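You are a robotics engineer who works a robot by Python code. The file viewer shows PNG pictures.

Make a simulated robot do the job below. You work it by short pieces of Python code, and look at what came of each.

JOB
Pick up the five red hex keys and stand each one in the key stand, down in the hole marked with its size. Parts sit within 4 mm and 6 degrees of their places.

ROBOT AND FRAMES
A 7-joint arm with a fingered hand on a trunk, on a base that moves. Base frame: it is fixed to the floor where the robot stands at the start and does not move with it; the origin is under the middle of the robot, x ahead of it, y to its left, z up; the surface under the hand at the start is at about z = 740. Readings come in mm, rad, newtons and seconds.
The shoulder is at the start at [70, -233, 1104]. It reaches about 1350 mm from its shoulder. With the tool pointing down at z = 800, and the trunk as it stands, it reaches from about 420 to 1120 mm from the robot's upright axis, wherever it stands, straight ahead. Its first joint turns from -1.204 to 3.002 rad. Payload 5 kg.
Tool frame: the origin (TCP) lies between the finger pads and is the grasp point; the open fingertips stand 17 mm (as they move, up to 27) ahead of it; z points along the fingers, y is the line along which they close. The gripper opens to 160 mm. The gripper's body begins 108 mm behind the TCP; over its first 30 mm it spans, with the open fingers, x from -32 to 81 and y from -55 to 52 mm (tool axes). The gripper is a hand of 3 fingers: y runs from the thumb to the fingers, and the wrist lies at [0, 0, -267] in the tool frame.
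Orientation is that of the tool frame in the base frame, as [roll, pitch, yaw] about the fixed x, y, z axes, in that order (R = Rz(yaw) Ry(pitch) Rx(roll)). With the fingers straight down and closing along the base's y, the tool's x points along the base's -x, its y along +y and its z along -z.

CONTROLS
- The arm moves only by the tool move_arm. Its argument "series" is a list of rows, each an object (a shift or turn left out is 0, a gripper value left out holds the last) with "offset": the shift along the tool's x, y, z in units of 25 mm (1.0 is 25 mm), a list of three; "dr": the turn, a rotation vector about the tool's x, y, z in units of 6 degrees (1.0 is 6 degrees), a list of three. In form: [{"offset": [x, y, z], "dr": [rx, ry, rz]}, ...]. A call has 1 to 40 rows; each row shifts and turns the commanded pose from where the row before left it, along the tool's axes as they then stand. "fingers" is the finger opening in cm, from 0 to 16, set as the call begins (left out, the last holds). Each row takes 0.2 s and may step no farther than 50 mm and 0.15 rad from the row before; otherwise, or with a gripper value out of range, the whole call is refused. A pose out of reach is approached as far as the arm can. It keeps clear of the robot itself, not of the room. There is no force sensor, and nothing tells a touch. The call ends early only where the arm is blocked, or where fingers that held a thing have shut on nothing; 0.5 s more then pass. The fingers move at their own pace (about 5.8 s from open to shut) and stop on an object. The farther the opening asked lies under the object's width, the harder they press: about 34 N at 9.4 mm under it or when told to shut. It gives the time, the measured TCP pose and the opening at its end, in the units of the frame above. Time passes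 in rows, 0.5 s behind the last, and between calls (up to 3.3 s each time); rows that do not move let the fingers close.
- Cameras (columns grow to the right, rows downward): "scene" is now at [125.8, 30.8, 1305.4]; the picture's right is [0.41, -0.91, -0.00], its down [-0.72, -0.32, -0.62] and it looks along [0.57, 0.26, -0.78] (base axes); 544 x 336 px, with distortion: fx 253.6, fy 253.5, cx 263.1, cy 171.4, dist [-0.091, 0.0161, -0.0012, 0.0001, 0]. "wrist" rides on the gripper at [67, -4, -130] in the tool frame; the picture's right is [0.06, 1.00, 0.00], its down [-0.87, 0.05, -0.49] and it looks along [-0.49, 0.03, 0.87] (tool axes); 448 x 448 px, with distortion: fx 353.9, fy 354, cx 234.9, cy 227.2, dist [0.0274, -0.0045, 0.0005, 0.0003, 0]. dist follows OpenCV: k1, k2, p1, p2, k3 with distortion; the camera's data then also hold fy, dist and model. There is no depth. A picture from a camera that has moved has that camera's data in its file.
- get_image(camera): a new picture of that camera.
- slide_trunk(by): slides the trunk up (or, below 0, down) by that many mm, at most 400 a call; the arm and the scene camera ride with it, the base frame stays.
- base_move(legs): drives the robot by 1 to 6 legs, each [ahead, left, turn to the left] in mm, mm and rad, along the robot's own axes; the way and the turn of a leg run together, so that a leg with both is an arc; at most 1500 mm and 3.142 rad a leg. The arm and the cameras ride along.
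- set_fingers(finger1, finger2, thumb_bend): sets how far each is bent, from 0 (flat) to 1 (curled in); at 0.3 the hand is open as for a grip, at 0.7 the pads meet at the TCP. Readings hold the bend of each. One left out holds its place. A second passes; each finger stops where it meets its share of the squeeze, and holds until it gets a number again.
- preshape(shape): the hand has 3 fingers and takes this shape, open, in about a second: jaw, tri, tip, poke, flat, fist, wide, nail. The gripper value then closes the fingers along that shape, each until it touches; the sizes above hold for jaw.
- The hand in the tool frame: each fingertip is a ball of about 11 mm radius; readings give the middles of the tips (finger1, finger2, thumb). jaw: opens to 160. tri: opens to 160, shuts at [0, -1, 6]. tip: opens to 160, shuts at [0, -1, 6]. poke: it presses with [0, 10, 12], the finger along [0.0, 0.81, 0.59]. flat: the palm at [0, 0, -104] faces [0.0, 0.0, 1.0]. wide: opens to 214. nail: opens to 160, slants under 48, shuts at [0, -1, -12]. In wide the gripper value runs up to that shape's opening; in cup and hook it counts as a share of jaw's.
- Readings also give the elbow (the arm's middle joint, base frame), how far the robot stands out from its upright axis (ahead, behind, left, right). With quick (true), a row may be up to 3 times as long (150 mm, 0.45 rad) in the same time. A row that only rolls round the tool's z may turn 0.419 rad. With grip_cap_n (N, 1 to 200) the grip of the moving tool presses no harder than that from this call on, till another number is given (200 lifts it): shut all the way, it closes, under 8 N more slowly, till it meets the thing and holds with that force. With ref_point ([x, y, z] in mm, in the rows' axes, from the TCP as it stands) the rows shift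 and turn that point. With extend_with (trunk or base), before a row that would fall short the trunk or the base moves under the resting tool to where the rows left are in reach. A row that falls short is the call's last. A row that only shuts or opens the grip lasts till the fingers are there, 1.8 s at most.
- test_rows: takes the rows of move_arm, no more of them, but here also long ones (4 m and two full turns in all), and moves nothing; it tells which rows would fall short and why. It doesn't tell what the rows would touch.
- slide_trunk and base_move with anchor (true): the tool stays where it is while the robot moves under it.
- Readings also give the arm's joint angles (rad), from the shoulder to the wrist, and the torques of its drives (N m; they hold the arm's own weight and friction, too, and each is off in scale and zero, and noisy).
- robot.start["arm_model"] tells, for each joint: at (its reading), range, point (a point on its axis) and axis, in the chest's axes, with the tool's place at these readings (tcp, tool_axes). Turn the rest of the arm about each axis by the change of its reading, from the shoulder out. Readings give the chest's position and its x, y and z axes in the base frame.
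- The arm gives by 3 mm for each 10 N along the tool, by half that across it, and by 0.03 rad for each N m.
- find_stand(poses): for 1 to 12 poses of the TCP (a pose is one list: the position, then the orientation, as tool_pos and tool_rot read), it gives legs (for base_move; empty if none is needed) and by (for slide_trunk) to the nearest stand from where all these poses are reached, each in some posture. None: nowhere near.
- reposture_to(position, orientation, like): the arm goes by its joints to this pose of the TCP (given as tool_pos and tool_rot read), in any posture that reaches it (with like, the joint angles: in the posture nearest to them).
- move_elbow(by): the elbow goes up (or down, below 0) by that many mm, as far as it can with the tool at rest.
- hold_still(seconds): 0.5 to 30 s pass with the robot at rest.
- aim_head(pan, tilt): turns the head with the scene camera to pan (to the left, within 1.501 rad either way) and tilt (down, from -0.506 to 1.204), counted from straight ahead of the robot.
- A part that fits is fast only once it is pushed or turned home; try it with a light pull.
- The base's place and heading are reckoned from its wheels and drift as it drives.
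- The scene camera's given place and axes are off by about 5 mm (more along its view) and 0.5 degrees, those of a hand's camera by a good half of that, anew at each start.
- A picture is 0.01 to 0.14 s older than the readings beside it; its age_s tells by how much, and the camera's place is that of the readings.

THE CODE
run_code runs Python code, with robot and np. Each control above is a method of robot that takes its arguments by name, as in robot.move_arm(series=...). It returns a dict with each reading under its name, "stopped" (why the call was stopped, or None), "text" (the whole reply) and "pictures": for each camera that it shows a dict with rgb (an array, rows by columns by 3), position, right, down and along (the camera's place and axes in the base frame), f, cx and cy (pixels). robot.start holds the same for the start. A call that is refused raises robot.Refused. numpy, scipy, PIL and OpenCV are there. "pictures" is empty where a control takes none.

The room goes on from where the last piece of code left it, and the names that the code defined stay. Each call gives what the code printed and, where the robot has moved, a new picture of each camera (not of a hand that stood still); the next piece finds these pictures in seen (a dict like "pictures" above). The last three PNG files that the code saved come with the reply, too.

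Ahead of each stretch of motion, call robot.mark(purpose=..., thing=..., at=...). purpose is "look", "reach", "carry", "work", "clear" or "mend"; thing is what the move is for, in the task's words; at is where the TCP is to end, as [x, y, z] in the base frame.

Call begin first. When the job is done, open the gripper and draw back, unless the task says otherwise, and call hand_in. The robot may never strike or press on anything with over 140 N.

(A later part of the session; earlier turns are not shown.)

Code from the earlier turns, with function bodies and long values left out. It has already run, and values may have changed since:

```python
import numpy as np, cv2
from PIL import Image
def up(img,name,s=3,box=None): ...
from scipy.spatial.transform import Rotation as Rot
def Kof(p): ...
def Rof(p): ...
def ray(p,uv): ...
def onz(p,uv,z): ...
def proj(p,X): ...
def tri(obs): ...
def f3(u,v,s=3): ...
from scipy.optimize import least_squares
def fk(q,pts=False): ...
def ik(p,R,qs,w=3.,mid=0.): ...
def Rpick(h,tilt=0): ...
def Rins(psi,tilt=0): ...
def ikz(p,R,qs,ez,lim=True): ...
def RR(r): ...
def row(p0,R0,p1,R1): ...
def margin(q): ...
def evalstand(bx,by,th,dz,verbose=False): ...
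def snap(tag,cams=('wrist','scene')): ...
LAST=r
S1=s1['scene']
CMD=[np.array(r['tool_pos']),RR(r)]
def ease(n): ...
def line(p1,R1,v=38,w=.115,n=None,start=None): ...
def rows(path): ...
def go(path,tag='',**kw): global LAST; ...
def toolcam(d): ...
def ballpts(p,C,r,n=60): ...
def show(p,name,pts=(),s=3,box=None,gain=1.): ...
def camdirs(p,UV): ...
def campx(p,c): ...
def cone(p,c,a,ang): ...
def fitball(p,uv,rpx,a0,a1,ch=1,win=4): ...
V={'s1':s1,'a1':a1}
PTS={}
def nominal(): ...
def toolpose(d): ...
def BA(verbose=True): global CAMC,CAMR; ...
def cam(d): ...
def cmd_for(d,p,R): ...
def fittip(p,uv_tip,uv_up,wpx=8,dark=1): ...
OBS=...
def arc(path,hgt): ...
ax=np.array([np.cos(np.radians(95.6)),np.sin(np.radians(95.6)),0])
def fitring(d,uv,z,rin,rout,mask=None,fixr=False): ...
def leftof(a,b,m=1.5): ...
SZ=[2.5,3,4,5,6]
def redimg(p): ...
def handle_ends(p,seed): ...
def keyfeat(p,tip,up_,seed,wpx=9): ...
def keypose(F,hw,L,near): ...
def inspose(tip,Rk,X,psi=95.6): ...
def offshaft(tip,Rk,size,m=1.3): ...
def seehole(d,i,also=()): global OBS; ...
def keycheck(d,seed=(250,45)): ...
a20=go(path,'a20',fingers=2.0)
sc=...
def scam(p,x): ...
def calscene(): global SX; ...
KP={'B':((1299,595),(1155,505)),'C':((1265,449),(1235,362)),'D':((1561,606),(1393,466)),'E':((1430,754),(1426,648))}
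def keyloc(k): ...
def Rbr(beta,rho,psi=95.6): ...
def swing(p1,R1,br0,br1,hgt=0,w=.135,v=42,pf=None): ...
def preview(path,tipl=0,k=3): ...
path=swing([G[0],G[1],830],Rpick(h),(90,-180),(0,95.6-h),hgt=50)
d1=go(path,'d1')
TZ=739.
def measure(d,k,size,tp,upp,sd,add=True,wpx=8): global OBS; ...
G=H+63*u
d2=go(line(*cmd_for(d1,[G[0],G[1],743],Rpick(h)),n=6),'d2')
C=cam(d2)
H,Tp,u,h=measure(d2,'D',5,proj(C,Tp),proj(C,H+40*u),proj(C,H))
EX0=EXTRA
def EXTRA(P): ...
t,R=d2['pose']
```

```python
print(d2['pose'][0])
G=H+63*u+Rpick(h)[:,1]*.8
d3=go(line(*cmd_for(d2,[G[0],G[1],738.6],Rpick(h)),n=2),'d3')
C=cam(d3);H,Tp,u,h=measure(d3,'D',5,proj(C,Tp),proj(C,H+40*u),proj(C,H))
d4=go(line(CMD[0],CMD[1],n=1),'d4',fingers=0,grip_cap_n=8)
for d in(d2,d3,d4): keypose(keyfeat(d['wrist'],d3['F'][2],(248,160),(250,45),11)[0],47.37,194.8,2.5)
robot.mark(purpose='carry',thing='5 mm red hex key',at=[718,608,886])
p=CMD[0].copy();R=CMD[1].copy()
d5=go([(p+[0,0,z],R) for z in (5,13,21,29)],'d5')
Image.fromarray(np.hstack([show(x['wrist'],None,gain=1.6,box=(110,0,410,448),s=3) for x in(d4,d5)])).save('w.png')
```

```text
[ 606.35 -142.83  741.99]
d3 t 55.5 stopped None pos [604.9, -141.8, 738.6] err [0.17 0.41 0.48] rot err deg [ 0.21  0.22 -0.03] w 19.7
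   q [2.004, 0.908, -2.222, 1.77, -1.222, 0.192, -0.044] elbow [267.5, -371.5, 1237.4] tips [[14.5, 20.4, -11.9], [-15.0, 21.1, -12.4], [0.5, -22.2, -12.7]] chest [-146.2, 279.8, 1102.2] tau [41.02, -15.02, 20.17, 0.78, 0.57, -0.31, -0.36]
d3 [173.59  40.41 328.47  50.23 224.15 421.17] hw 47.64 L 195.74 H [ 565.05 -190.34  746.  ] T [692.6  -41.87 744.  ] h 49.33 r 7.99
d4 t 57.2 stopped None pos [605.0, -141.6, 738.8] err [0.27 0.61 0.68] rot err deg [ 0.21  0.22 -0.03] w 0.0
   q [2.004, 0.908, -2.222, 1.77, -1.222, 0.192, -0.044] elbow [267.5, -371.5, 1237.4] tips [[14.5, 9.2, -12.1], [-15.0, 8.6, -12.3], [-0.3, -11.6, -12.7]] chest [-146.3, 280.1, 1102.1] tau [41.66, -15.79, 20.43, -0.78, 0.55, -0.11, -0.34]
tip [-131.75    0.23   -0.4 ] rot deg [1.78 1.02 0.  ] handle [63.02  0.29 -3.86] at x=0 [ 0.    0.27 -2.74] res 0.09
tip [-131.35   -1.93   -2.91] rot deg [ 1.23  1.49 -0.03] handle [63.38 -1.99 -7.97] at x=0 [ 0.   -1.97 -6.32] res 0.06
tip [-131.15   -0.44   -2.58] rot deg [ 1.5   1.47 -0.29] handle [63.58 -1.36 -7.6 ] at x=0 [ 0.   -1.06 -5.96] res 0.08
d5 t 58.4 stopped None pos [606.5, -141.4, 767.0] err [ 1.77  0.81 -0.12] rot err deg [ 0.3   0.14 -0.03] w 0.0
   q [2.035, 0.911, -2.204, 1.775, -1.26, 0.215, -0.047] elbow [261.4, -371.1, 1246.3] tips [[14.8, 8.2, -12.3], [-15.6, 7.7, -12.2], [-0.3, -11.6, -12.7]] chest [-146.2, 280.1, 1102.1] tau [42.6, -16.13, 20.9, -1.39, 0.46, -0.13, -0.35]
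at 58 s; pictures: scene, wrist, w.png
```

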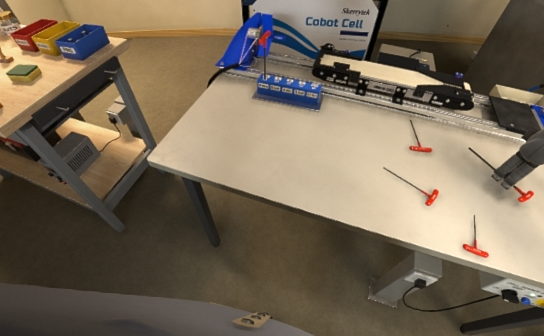

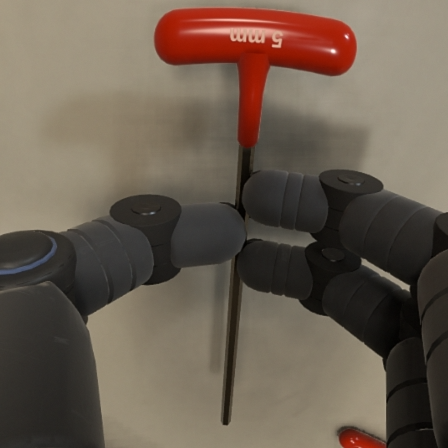

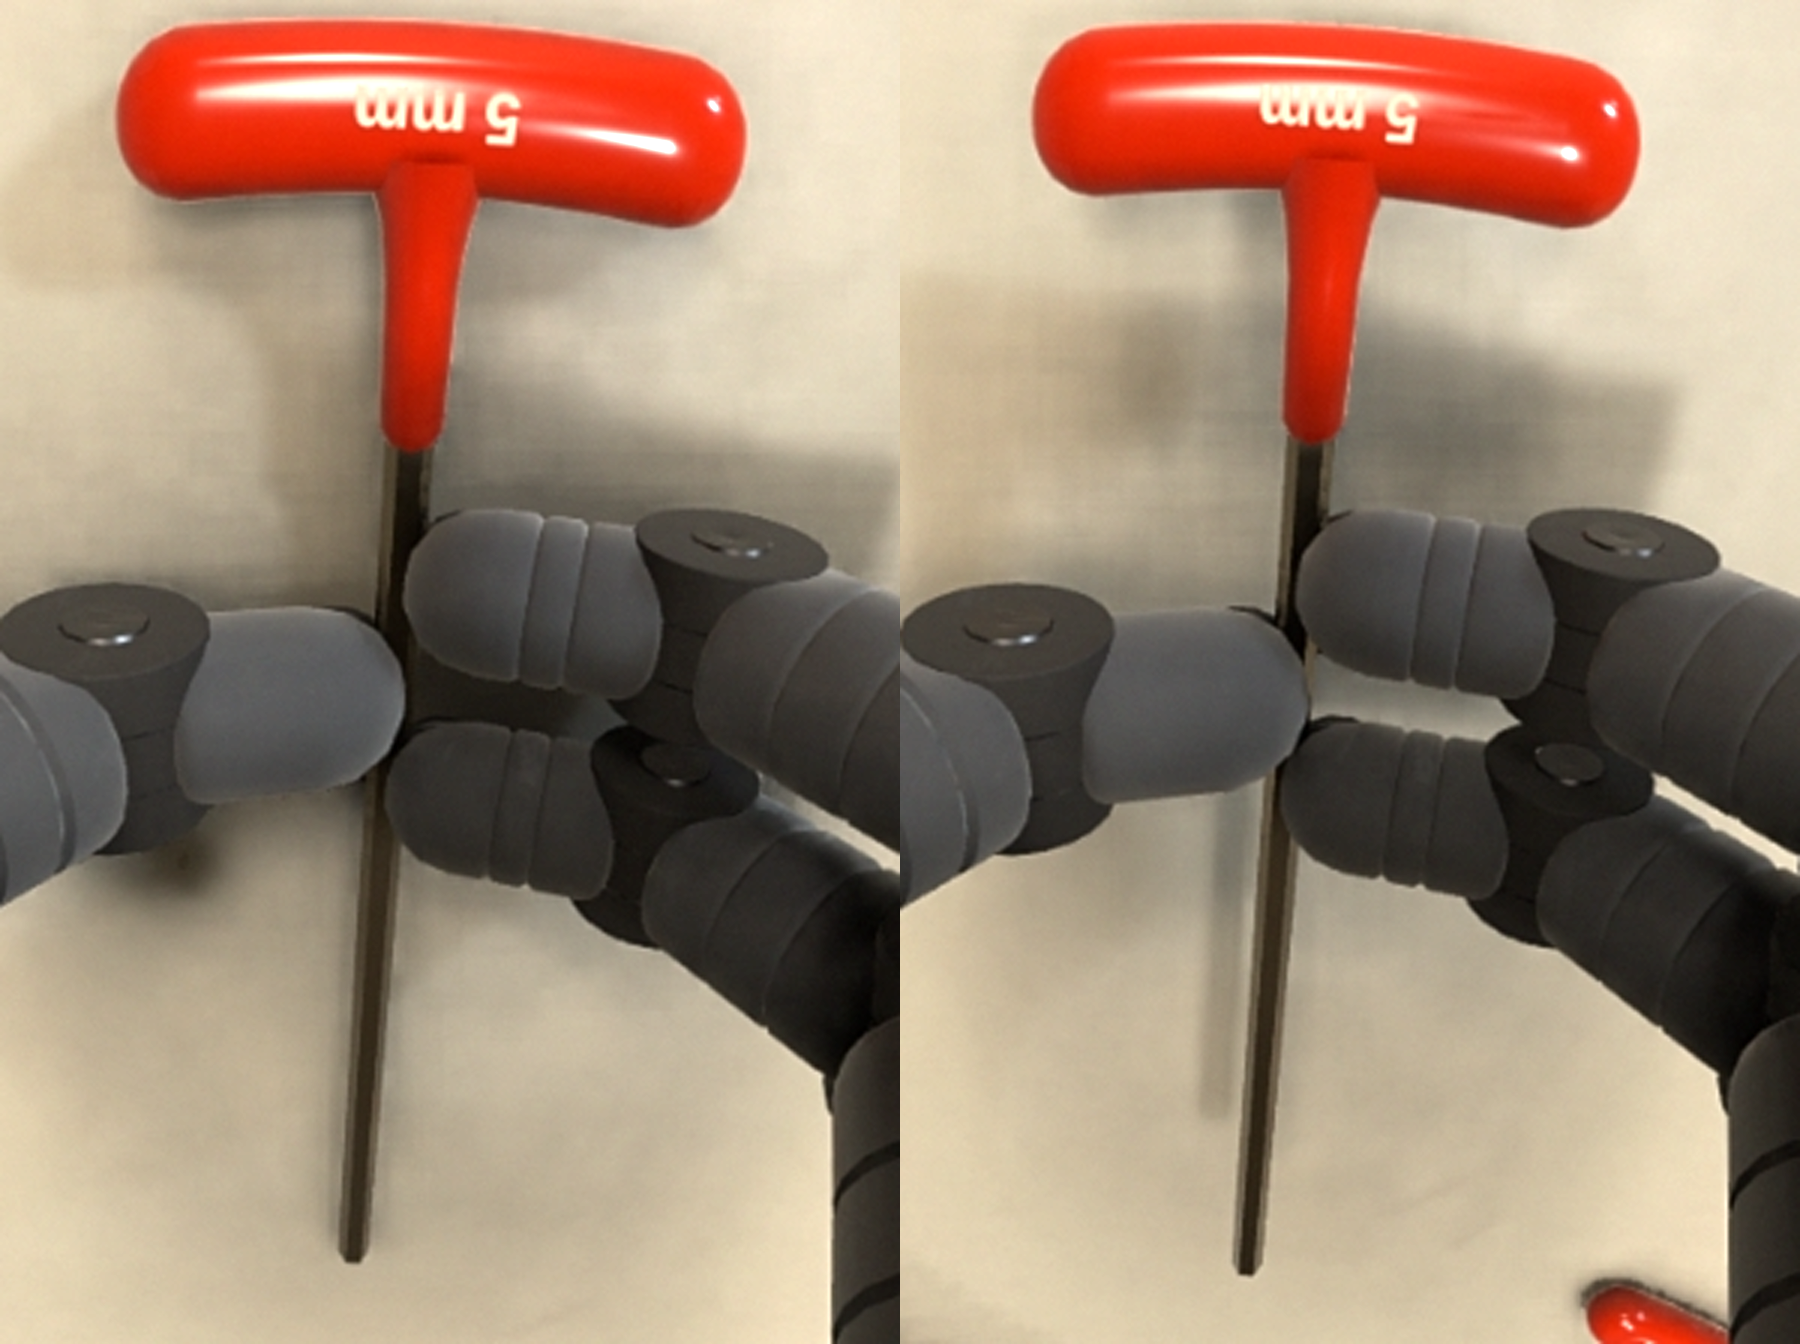

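```python
HW,LK=47.5,195.2
tip,Rk=keypose(keyfeat(d5['wrist'],(225,425),(248,160),(250,45),11)[0],HW,LK,2.5)
tip=np.array([tip[0],-1.3,-3.6]);Rk=np.eye(3)
p1,R1=inspose(tip,Rk,PTS['H3']+[0,0,18]-14*ax);p2,_=inspose(tip,Rk,PTS['H3']+[0,0,4]);p3,_=inspose(tip,Rk,PTS['H3']-[0,0,55])
for sg in(1,-1):
    path=swing(p1,R1,(0,95.6-h),(90,sg*180),hgt=55);print(sg,len(path));preview(path,132)
    print(robot.test_rows(series=rows(path+[(p2,R1),(p3,R1)]))['text'])
```

```text
tip [-131.78   -0.89   -4.71] rot deg [ 0.21 -0.49  0.06] handle [63.41 -0.69 -3.03] at x=0 [ 0.   -0.76 -3.57] res 0.11
1 23
[ 607. -131.  773.] tip [696. -34. 779.] cam [ 548. -196.  901.] [ 2.02  0.91 -2.19  1.76 -1.25  0.23 -0.02] 0.0 el [ 262. -370. 1247.] wr [ 606. -137. 1039.]
[621. -37. 818.] tip [736.  27. 834.] cam [ 550. -107.  937.] [ 1.99  0.88 -2.06  1.74 -1.21  0.39  0.35] 0.0 el [ 277. -358. 1244.] wr [ 626.  -95. 1078.]
[638.  68. 864.] tip [768.  91. 873.] cam [560.  -3. 978.] [ 1.92  0.85 -1.91  1.72 -1.12  0.52  0.78] 0.0 el [ 299. -343. 1228.] wr [ 649.  -46. 1105.]
[654. 173. 902.] tip [785. 159. 885.] cam [ 578.  101. 1016.] [ 1.8   0.8  -1.74  1.69 -0.99  0.59  1.23] 0.0 el [ 328. -323. 1193.] wr [ 670.    9. 1111.]
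[671. 279. 928.] tip [786. 242. 875.] cam [ 607.  199. 1046.] [ 1.65  0.73 -1.57  1.65 -0.85  0.61  1.66] 0.0 el [ 362. -292. 1139.] wr [ 691.   71. 1095.]
[687. 384. 945.] tip [773. 343. 853.] cam [ 644.  291. 1062.] [ 1.48  0.62 -1.4   1.59 -0.72  0.58  2.05] 0.0 el [ 396. -243. 1068.] wr [ 711.  145. 1061.]
[704. 489. 953.] tip [750. 462. 832.] cam [ 687.  378. 1060.] [ 1.32  0.48 -1.25  1.49 -0.62  0.56  2.36] 0.0 el [ 422. -170.  986.] wr [ 730.  230. 1012.]
[719. 582. 955.] tip [724. 576. 824.] cam [ 728.  455. 1044.] [ 1.19  0.31 -1.14  1.36 -0.55  0.57  2.58] 0.0 el [432. -81. 917.] wr [745. 317. 962.]
[721. 594. 956.] tip [721. 590. 824.] cam [ 733.  465. 1041.] [ 1.18  0.28 -1.13  1.34 -0.54  0.57  2.61] 0.0 el [432. -69. 909.] wr [747. 329. 956.]
every row is in reach
fingertips at the last pose, as now bent (base frame): [[728.0, 597.0, 899.0], [728.0, 597.0, 869.0], [708.0, 594.0, 884.0]]
-1 34
[ 606. -135.  771.] tip [688. -31. 777.] cam [ 553. -203.  900.] [ 2.03  0.91 -2.21  1.76 -1.25  0.23 -0.1 ] 0.0 el [ 262. -370. 1248.] wr [ 605. -138. 1038.]
[616. -73. 801.] tip [660.  49. 822.] cam [ 588. -171.  918.] [ 2.04  0.88 -2.17  1.76 -1.19  0.35 -0.38] 0.0 el [ 270. -359. 1258.] wr [ 618. -112. 1065.]
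[626.  -4. 833.] tip [623. 121. 875.] cam [ 632. -123.  933.] [ 2.04  0.85 -2.13  1.75 -1.1   0.47 -0.67] 0.0 el [ 280. -347. 1266.] wr [ 633.  -82. 1088.]
[637.  65. 863.] tip [587. 173. 920.] cam [675. -61. 945.] [ 2.03  0.82 -2.09  1.73 -0.98  0.57 -0.95] 0.0 el [ 293. -335. 1269.] wr [ 648.  -49. 1103.]
[648. 134. 889.] tip [558. 209. 949.] cam [713.  12. 959.] [ 2.    0.79 -2.06  1.72 -0.84  0.64 -1.21] 0.0 el [ 308. -321. 1265.] wr [ 662.  -14. 1110.]
[659. 203. 910.] tip [541. 238. 958.] cam [744.  91. 977.] [ 1.96  0.76 -2.02  1.7  -0.67  0.68 -1.47] 0.0 el [ 326. -305. 1255.] wr [ 676.   24. 1107.]
[670. 272. 927.] tip [539. 269. 946.] cam [764. 172. 999.] [ 1.91  0.71 -1.99  1.68 -0.49  0.7  -1.72] 0.0 el [ 348. -285. 1238.] wr [ 690.   66. 1096.]
[681. 341. 939.] tip [554. 311. 918.] cam [ 774.  247. 1021.] [ 1.84  0.65 -1.96  1.65 -0.3   0.69 -1.98] 0.0 el [ 374. -259. 1216.] wr [ 703.  113. 1076.]
[692. 410. 947.] tip [585. 368. 882.] cam [ 772.  315. 1040.] [ 1.77  0.58 -1.95  1.6  -0.1   0.67 -2.26] 0.0 el [ 401. -224. 1189.] wr [ 716.  165. 1049.]
[702. 479. 952.] tip [629. 442. 849.] cam [ 762.  375. 1051.] [ 1.7   0.49 -1.94  1.53  0.09  0.64 -2.55] 0.0 el [ 429. -179. 1157.] wr [ 728.  222. 1017.]
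[713. 548. 955.] tip [683. 529. 828.] cam [ 746.  429. 1049.] [ 1.63  0.38 -1.94  1.44  0.28  0.61 -2.85] 0.0 el [ 453. -123. 1121.] wr [739. 284. 981.]
[721. 594. 956.] tip [721. 590. 824.] cam [ 733.  465. 1041.] [ 1.61  0.28 -2.01  1.34  0.5   0.58 -2.98] 0.0 el [ 468.  -69. 1111.] wr [747. 329. 956.]
every row is in reach
fingertips at the last pose, as now bent (base frame): [[727.0, 597.0, 899.0], [727.0, 597.0, 869.0], [708.0, 594.0, 884.0]]
at 58 s; pictures: scene, wrist
```

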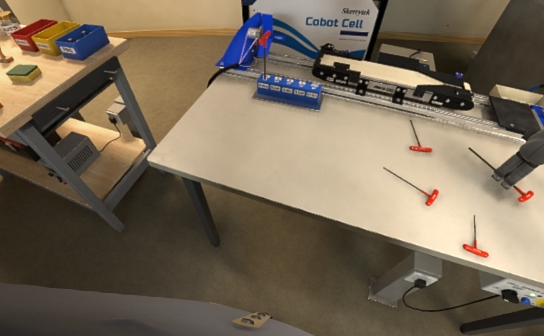

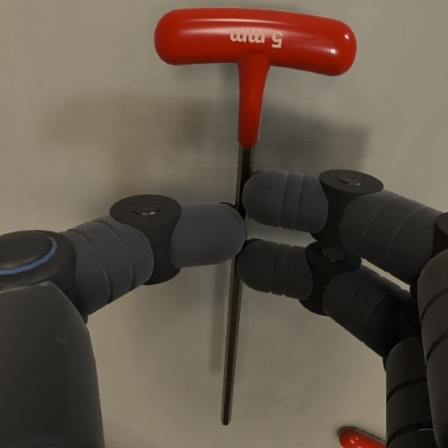

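```python
p1,R1=inspose(tip,Rk,PTS['H3']+[0,0,12]-8*ax)
path=swing(p1,R1,(0,95.6-h),(90,180),hgt=85);preview(path[-8:],132,1)
tr=robot.test_rows(series=rows(path))['text'];print(tr)
if tr.startswith('every'):
    d6=go(path,'d6');show(d6['wrist'],'w.png',[proj(cam(d6),PTS['H3'])],box=(180,378,280,448),s=12,gain=1.3)
```

```text
[687. 388. 964.] tip [773. 348. 872.] cam [ 643.  295. 1081.] [ 1.42  0.6  -1.25  1.57 -0.87  0.54  2.  ] 0.0 el [ 401. -231. 1042.] wr [ 711.  149. 1080.]
[693. 423. 964.] tip [766. 386. 861.] cam [ 657.  325. 1079.] [ 1.36  0.55 -1.2   1.55 -0.82  0.53  2.11] 0.0 el [ 409. -208. 1015.] wr [ 717.  176. 1062.]
[698. 459. 963.] tip [758. 425. 850.] cam [ 672.  354. 1075.] [ 1.31  0.5  -1.16  1.51 -0.79  0.52  2.21] 0.0 el [ 417. -182.  987.] wr [ 723.  205. 1042.]
[703. 494. 960.] tip [750. 467. 840.] cam [ 687.  383. 1068.] [ 1.26  0.44 -1.12  1.48 -0.75  0.51  2.3 ] 0.0 el [ 422. -153.  959.] wr [ 729.  235. 1020.]
[709. 529. 957.] tip [740. 509. 831.] cam [ 702.  412. 1059.] [ 1.21  0.38 -1.09  1.43 -0.72  0.51  2.38] 0.0 el [ 425. -121.  932.] wr [735. 267. 997.]
[714. 565. 954.] tip [730. 552. 823.] cam [ 717.  441. 1048.] [ 1.16  0.31 -1.05  1.38 -0.69  0.52  2.45] 0.0 el [427. -86. 906.] wr [740. 300. 974.]
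[718. 588. 951.] tip [724. 582. 819.] cam [ 727.  461. 1039.] [ 1.14  0.27 -1.03  1.34 -0.67  0.53  2.5 ] 0.0 el [427. -61. 891.] wr [744. 323. 958.]
[720. 600. 950.] tip [720. 596. 818.] cam [ 733.  471. 1035.] [ 1.12  0.24 -1.02  1.32 -0.66  0.53  2.52] 0.0 el [426. -48. 883.] wr [746. 335. 950.]
every row is in reach
fingertips at the last pose, as now bent (base frame): [[728.0, 589.0, 966.0], [728.0, 589.0, 936.0], [709.0, 586.0, 951.0]]
d6 t 64.0 stopped None pos [718.6, 602.0, 949.9] err [-1.35  1.9   0.23] rot err deg [ 0.32  0.08 -0.05] w 0.0
   q [1.173, 0.276, -1.133, 1.351, -0.527, 0.557, 2.609] elbow [431.3, -66.0, 907.5] tips [[14.8, 8.2, -12.3], [-15.6, 7.7, -12.2], [-0.3, -11.6, -12.7]] chest [-146.4, 283.8, 1103.7] tau [56.12, -1.25, 23.66, 7.75, 2.6, 0.71, -0.17]
at 64 s; pictures: scene, wrist, w.png
```

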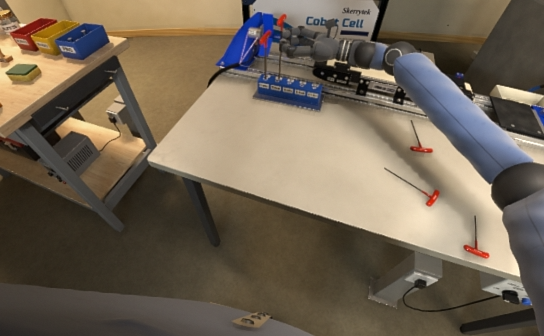

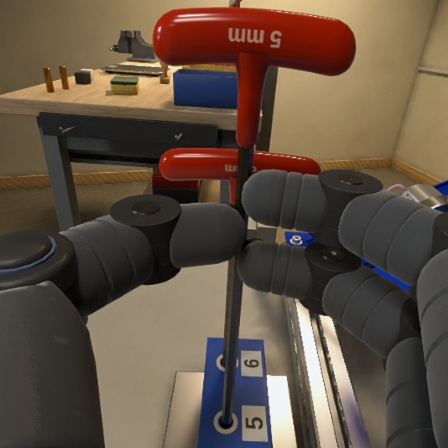

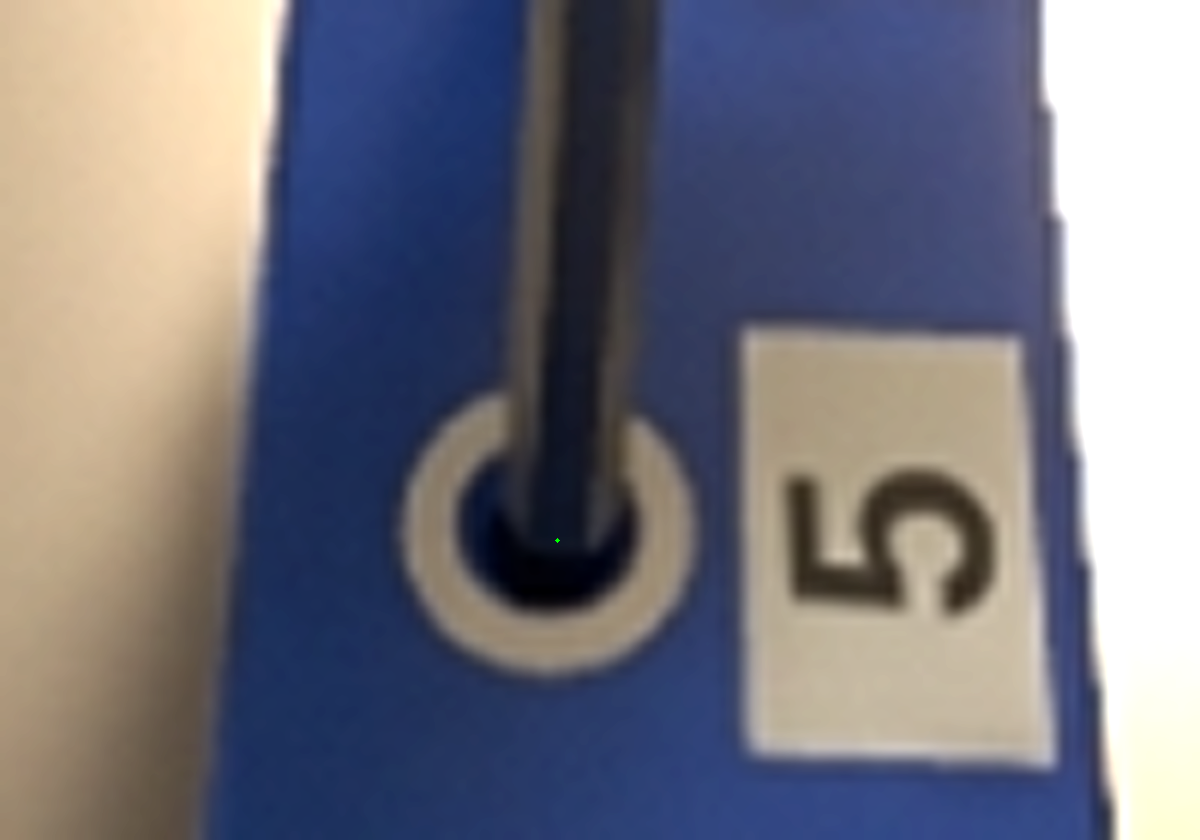

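```python
def zpx(u,v,box=(180,378),s=12): return np.array([box[0]+(u+.5)/s-.5,box[1]+(v+.5)/s-.5])
def inhand(d,tp,size,seed=(250,45)):
    e=handle_ends(d['wrist'],seed);print('handle px',e[0][0],e[1][0]);return keypose(np.array([e[0][0],e[1][0],tp]),HW,LK,size/2)
def holeoff(d,i):
    "offset of the held tip from the hole, both as this one picture shows them"
    c,x=fitring(d,proj(cam(d),PTS['H%d'%i]),PTS['H%d'%i][2],SZ[i]/2+2.2,SZ[i]/2+5,offshaft(tip,Rk,SZ[i]))
    t,R=d.get('pose') or toolpose(d);e=t+R@tip-[x[0],x[1],PTS['H%d'%i][2]]
    print('ring',c,x[:5],'tip - hole',e,'lean deg',np.degrees((R@Rk[:,0])[:2]));return e
tip,Rk=inhand(d6,zpx(560,553),5);e=holeoff(d6,3)
t,R=toolpose(d6);p,R=inspose(tip,Rk,t+R@tip-e+[0,0,3]-.5*ax)
d7=go(line(*cmd_for(d6,p,R),n=3),'d7');e=holeoff(d7,3)
show(d7['wrist'],'w.png',box=(180,378,280,448),s=12,gain=1.3);show(d7['scene'],'s.png',box=(235,40,315,100),s=12);
```

```text
handle px [178.37  39.89] [328.36  49.3 ]
tip [-131.76   -0.66   -4.1 ] rot deg [-0.03 -0.2  -0.16] handle [63.44 -1.19 -3.41] at x=0 [ 0.   -1.02 -3.63] res 0.01
ring [225.26 421.26] [717.7  605.1    4.64   7.49   0.57] tip - hole [ 0.86 -6.62 12.38] lean deg [-0.14 -0.14]
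d7 t 65.0 stopped None pos [717.5, 605.9, 939.8] err [-1.97 -0.65 -0.48] rot err deg [ 0.41 -0.1  -0.11] w 0.0
   q [1.166, 0.267, -1.136, 1.344, -0.525, 0.555, 2.601] elbow [433.0, -61.6, 902.1] tips [[14.8, 8.2, -12.3], [-15.6, 7.7, -12.2], [-0.3, -11.6, -12.7]] chest [-146.4, 283.8, 1103.8] tau [56.52, 0.03, 22.77, 7.39, 2.43, 0.79, -0.11]
ring [227.07 422.56] [718.03 603.59   4.58   7.41   0.54] tip - hole [-0.59  0.11  2.7 ] lean deg [-0.17 -0.11]
at 65 s; pictures: scene, wrist, w.png, s.png
```

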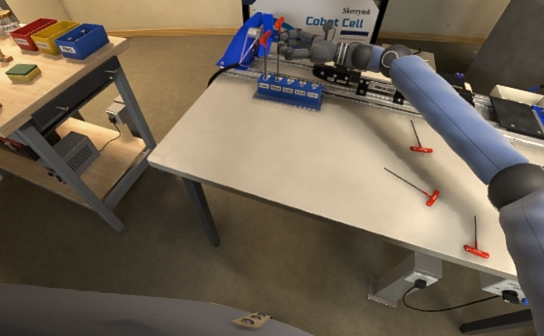

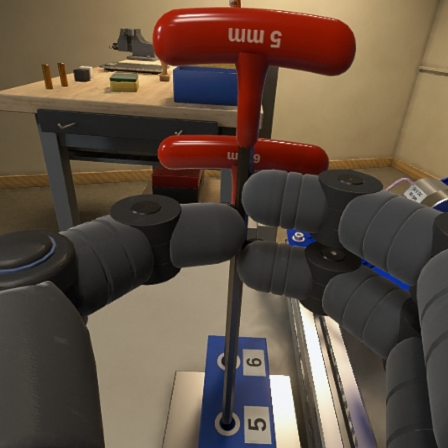

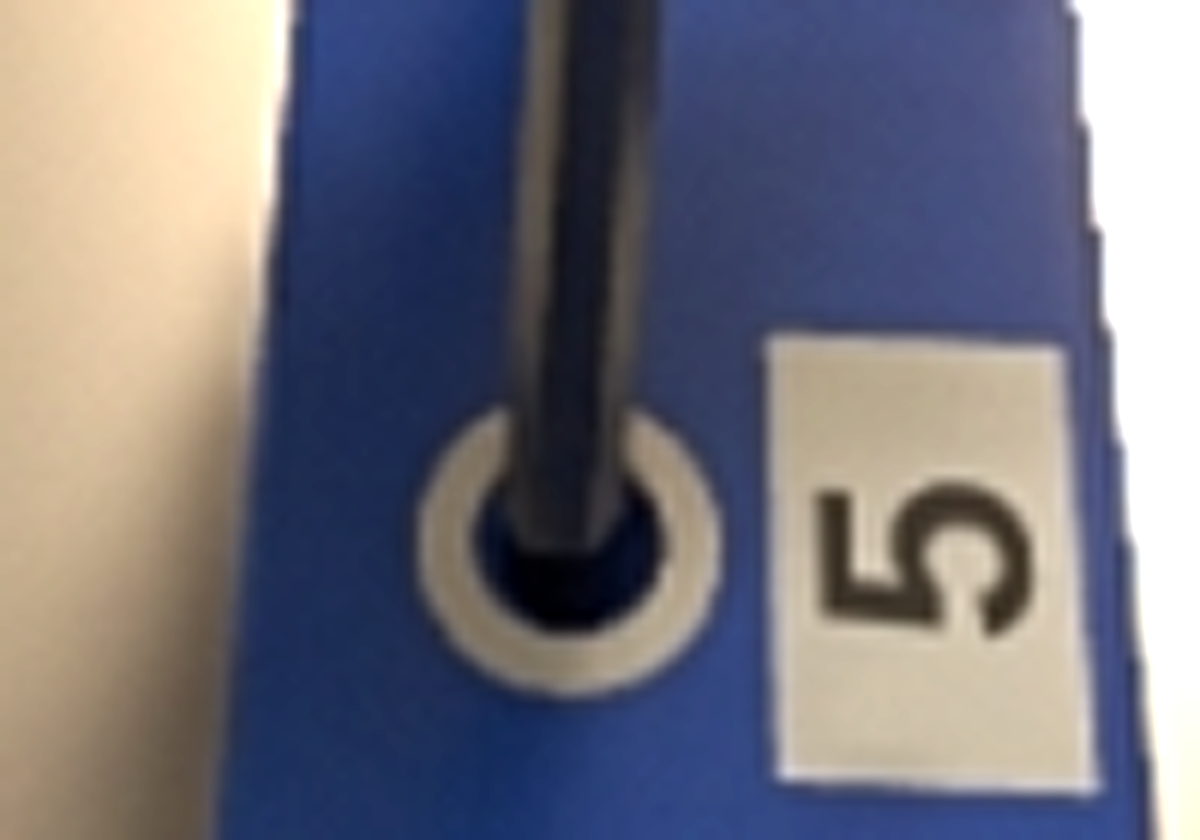

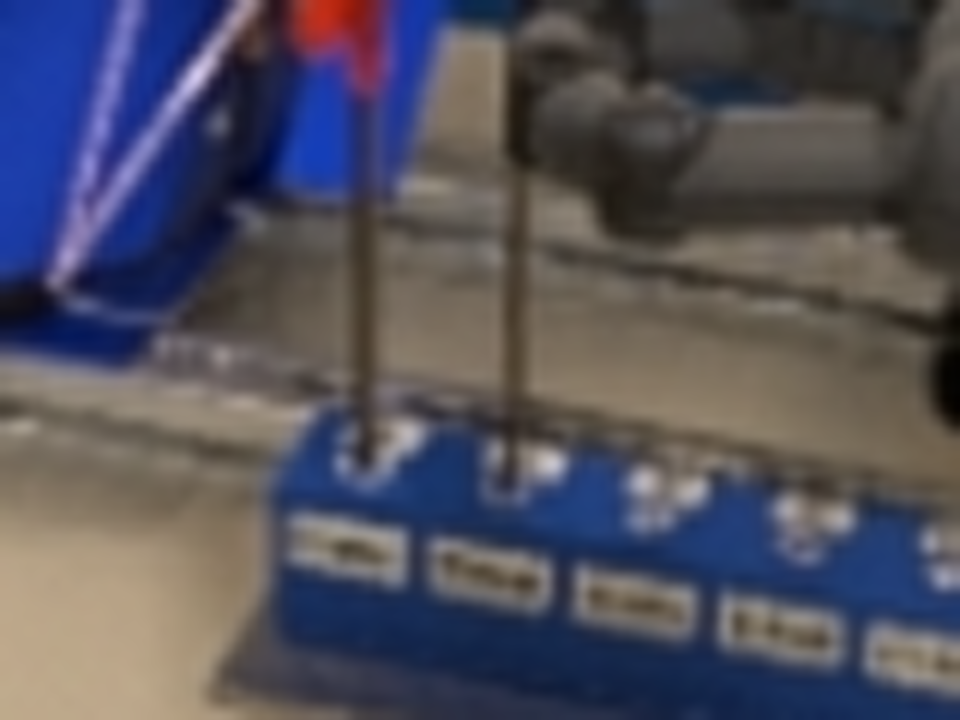

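```python
def hpx(d,seed=(250,45)):
    e=handle_ends(d['wrist'],seed);return np.array([e[0][0],e[1][0]])
p=CMD[0].copy();R=CMD[1].copy()
d8=go([(p+[-e[0],-e[1],z],R) for z in(-1.5,-4,-7,-11)],'d8')
sh=hpx(d8)-hpx(d7);print('shift',sh.ravel());e=holeoff(d8,3)
show(d8['wrist'],'w.png',box=(180,378,280,448),s=12,gain=1.3)
if np.abs(sh[:,1]).max()<1.5 and e[2]<-5:
    d9=go(line(CMD[0]+[-e[0]*.7,-e[1]*.7,-53.5-e[2]],CMD[1],n=8),'d9');print('shift',(hpx(d9)-hpx(d7)).ravel());e=holeoff(d9,3)
```

```text
d8 t 66.3 stopped None pos [719.0, 606.5, 930.2] err [-1.07  0.06  0.92] rot err deg [ 0.35 -0.09  0.06] w 0.0
   q [1.169, 0.271, -1.162, 1.339, -0.497, 0.565, 2.606] elbow [431.0, -64.6, 902.0] tips [[14.8, 8.2, -12.3], [-15.6, 7.7, -12.2], [-0.3, -11.6, -12.7]] chest [-146.4, 283.8, 1103.8] tau [55.74, 0.12, 23.14, 8.67, 2.55, 0.65, -0.35]
shift [-0.43 -0.38  0.14 -0.  ]
ring [226.55 411.69] [718.31 603.62   4.64   7.44   0.51] tip - hole [ 0.19  0.15 -7.38] lean deg [-0.14 -0.08]
d9 t 68.8 stopped None pos [719.0, 606.5, 885.4] err [-0.93  0.17  2.25] rot err deg [ 0.1  -0.16 -0.18] w 0.0
   q [1.133, 0.265, -1.18, 1.306, -0.496, 0.585, 2.552] elbow [426.0, -57.7, 883.5] tips [[14.8, 8.2, -12.3], [-15.6, 7.7, -12.2], [-0.3, -11.6, -12.7]] chest [-146.4, 283.8, 1103.9] tau [55.6, -1.88, 21.48, 8.77, 2.46, 1.07, -0.31]
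shift [ 19.61 -21.27 -96.98 -34.11]
ring [230.34 354.36] [718.14 604.79   4.73   7.5    0.51] tip - hole [  0.63  -1.91 -52.13] lean deg [-0.21  0.23]
at 69 s; pictures: scene, wrist, w.png
```

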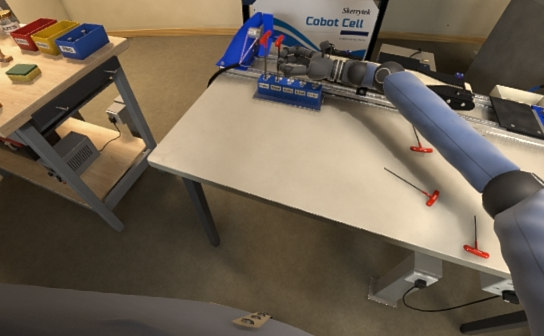

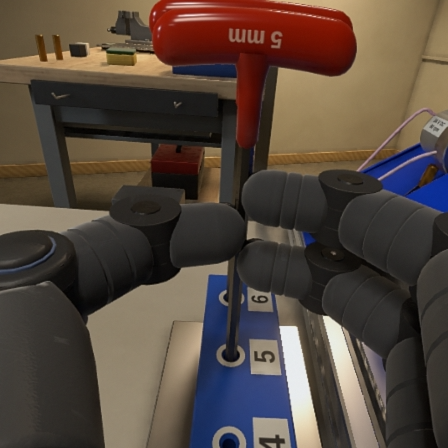

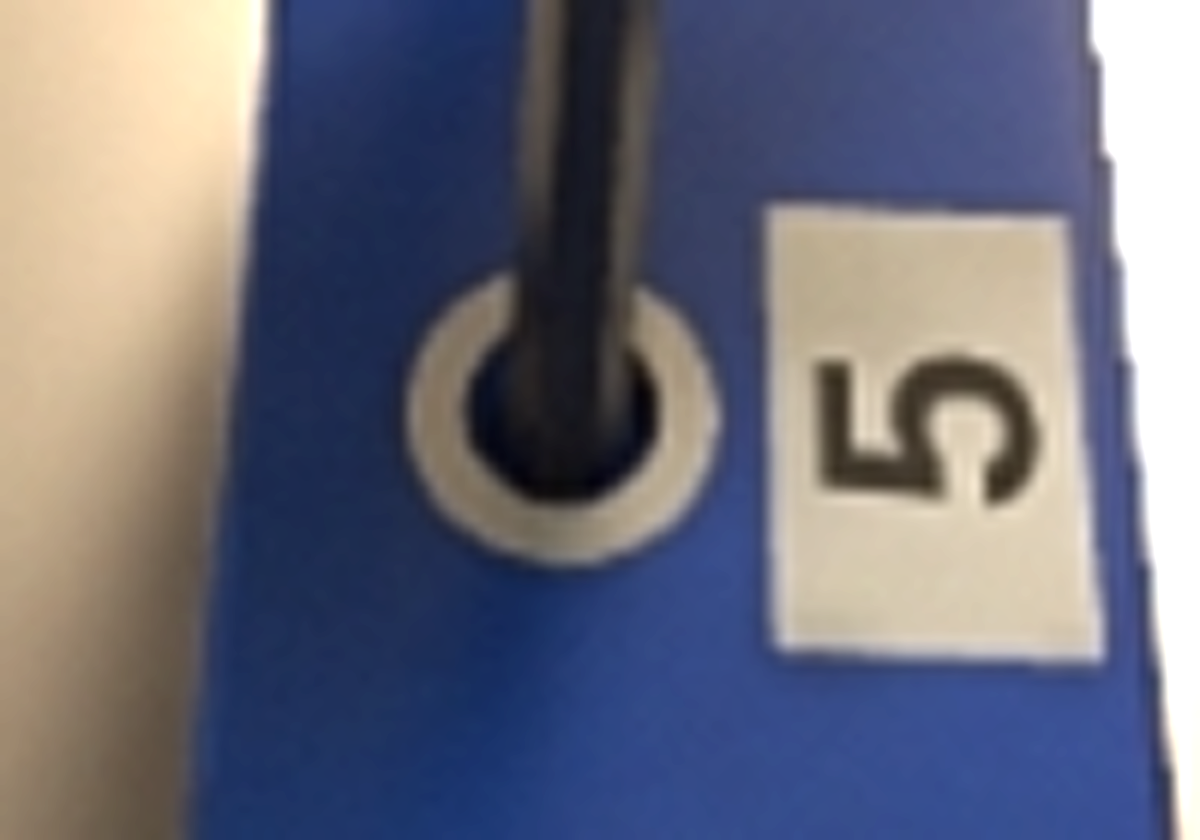

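```python
def release(tag,thing,op=1.8,back=70,upz=30):
    p=CMD[0].copy();R=CMD[1].copy();end=p-back*ax+[0,0,upz]
    robot.mark(purpose='clear',thing=thing,at=[float(v) for v in end])
    return go([(p,R),(p,R)]+line(end,R,n=4,start=(p,R)),tag,fingers=op)
d10=release('d10','5 mm red hex key')
show(d10['wrist'],'w.png',gain=1.2)
sc+=[((PTS['D1']+PTS['D2'])/2*[1,1,0]+[0,0,746],f3(*KP['D'][0])),(PTS['Dt']*[1,1,0]+[0,0,741.5],f3(*KP['D'][1]))];calscene()
H,Tp,u,h=keyloc('C');C=cam(d1);print(onz(C,f3(1064,1142),746),onz(C,f3(995,1192),745),onz(C,f3(783,1340),742))
G=H+u*58
path=swing([G[0],G[1],825],Rpick(h),(90,180),(0,95.6-h),hgt=50);print(len(path));preview(path)
print(robot.test_rows(series=rows(path+[(np.array([G[0],G[1],738]),Rpick(h))]))['text'])
```

```text
d10 t 71.5 stopped None pos [726.4, 537.3, 914.6] err [-0.36  0.64  1.45] rot err deg [ 0.15 -0.14 -0.01] w 16.6
   q [1.152, 0.363, -1.155, 1.367, -0.52, 0.627, 2.587] elbow [418.8, -113.5, 899.0] tips [[15.5, 19.0, -12.1], [-14.8, 18.7, -11.6], [-0.6, -20.5, -13.8]] chest [-146.5, 283.4, 1103.8] tau [56.63, 0.69, 22.13, 8.02, 2.24, 0.66, -0.41]
[-0.56  4.89  0.09 -1.17 -4.8  -2.61] [-0.46 -1.5  -1.37  1.86 -0.55  1.03  1.97  1.35  1.44  0.26  0.62 -0.63 -0.46 -1.31  0.44 -0.34 -1.43 -0.63]
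C [651.45  89.92 746.  ] [791.65 127.54 741.  ] 145.2 15.0
[652.56  90.2  746.  ] [682.32  99.5  745.  ] [788.22 129.02 742.  ]
20
[726. 529. 914.] tip [727. 525. 915.] cam [ 736.  402. 1003.] [ 1.17  0.38 -1.17  1.36 -0.53  0.64  2.56] 0.0 el [ 418. -120.  909.] wr [753. 263. 923.]
[724. 465. 923.] tip [724. 461. 925.] cam [ 710.  359. 1036.] [ 1.33  0.49 -1.3   1.44 -0.63  0.6   2.37] 0.0 el [ 421. -176.  994.] wr [749. 208. 993.]
[720. 393. 927.] tip [721. 389. 929.] cam [ 682.  312. 1054.] [ 1.53  0.56 -1.47  1.48 -0.77  0.6   2.1 ] 0.0 el [ 416. -211. 1089.] wr [ 743.  163. 1061.]
[717. 321. 919.] tip [717. 318. 922.] cam [ 658.  262. 1050.] [ 1.72  0.58 -1.65  1.5  -0.9   0.6   1.78] 0.0 el [ 405. -222. 1173.] wr [ 735.  133. 1108.]
[714. 249. 898.] tip [714. 247. 901.] cam [ 640.  206. 1027.] [ 1.86  0.57 -1.83  1.51 -1.03  0.57  1.43] 0.0 el [ 395. -215. 1238.] wr [ 727.  116. 1129.]
[711. 177. 865.] tip [711. 176. 869.] cam [629. 145. 993.] [ 1.96  0.52 -2.01  1.53 -1.12  0.51  1.1 ] 0.0 el [ 391. -196. 1283.] wr [ 717.  108. 1122.]
[708. 113. 830.] tip [708. 113. 834.] cam [625.  90. 959.] [ 2.02  0.47 -2.16  1.55 -1.18  0.42  0.82] 0.0 el [ 393. -171. 1308.] wr [ 709.  105. 1096.]
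[707. 105. 825.] tip [707. 105. 829.] cam [625.  83. 955.] [ 2.02  0.46 -2.18  1.55 -1.18  0.41  0.79] 0.0 el [ 394. -168. 1310.] wr [ 707.  105. 1092.]
every row is in reach
fingertips at the last pose, as now bent (base frame): [[688.0, 120.0, 751.0], [717.0, 128.0, 750.0], [713.0, 85.0, 752.0]]
at 72 s; pictures: scene, wrist, w.png
```

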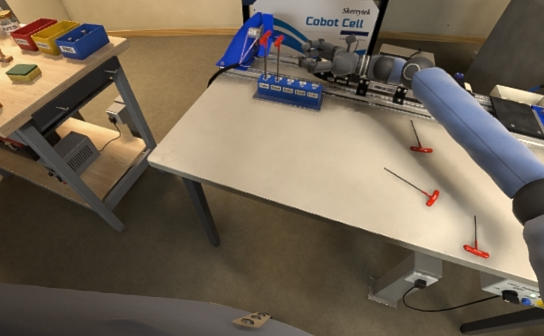

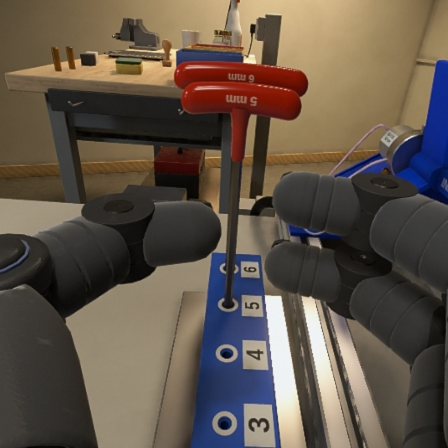

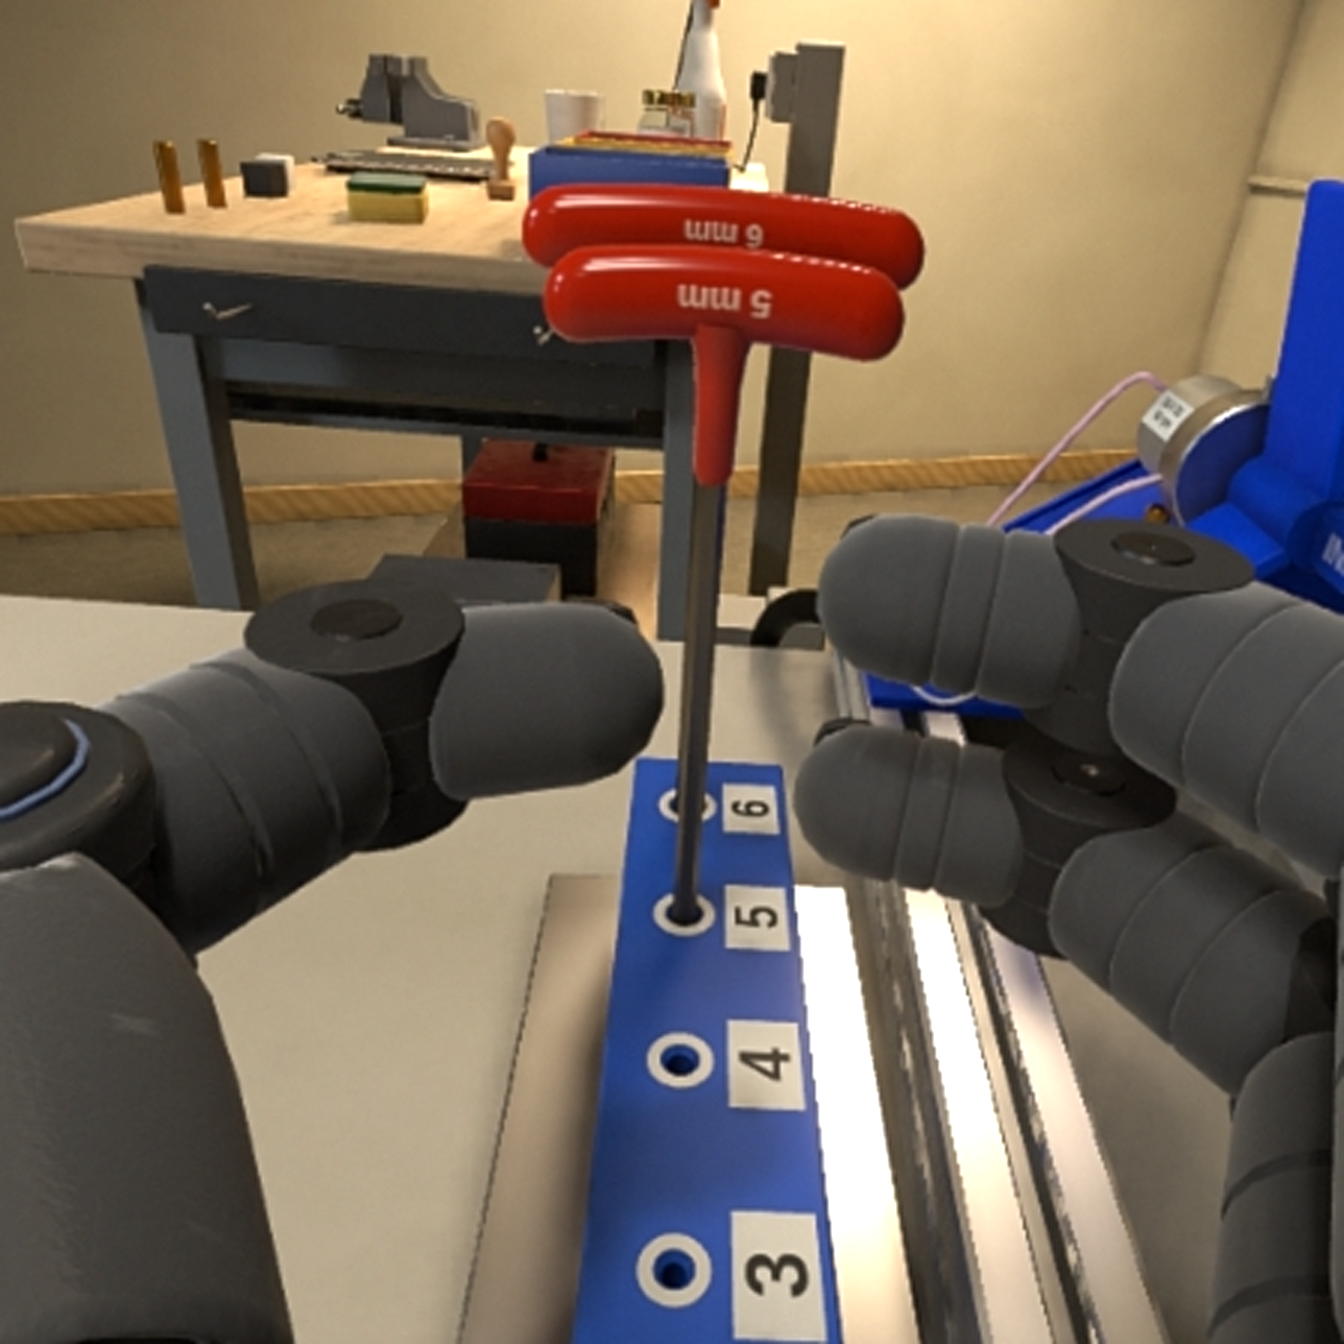

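```python
V['d10']=d10
for j in(2,1):
    c,x=fitring(d10,proj(cam(d10),PTS['H%d'%j]),805.8,SZ[j]/2+2.2,SZ[j]/2+5);print(j,c,x);OBS.append(('d10','H%d'%j,c,.15))
H=np.array([652.5,90.5,746]);h=15.8;u=np.array([np.cos(np.radians(h)),np.sin(np.radians(h)),0]);G=H+u*55;Tp=H+146*u-[0,0,3]
robot.mark(purpose='reach',thing='4 mm red hex key',at=[float(G[0]),float(G[1]),739])
c1=go(swing([G[0],G[1],815],Rpick(h),(90,180),(0,95.6-h),hgt=50),'c1');C=cam(c1)
H,Tp,u,h=measure(c1,'C',4,proj(C,Tp),proj(C,H+40*u),proj(C,H))
show(c1['wrist'],'w.png',[c1['F']],gain=1.3);
```

```text
2 [226.3  352.75] [722.07 561.46   4.07   6.93   0.57  22.09 167.    57.31]
1 [224.26 422.58] [726.43 517.28   3.55   6.36   0.55  21.07 157.06  54.76]
c1 t 75.9 stopped None pos [707.6, 105.5, 815.3] err [2.18 0.02 0.3 ] rot err deg [0.32 0.03 0.11] w 16.5
   q [2.019, 0.468, -2.173, 1.571, -1.178, 0.396, 0.789] elbow [392.2, -173.0, 1310.9] tips [[15.5, 19.0, -12.1], [-14.8, 18.7, -11.6], [-0.6, -20.5, -13.8]] chest [-145.5, 282.2, 1102.8] tau [53.07, -4.42, 19.23, -2.8, 0.44, -0.3, -0.15]
c1 [190.31  49.76 301.9   57.05 230.7  277.42] hw 56.51 L 144.36 H [652.9  89.5 746. ] T [791.78 128.76 743.  ] h 15.78 r 7.45
at 76 s; pictures: scene, wrist, w.png
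```

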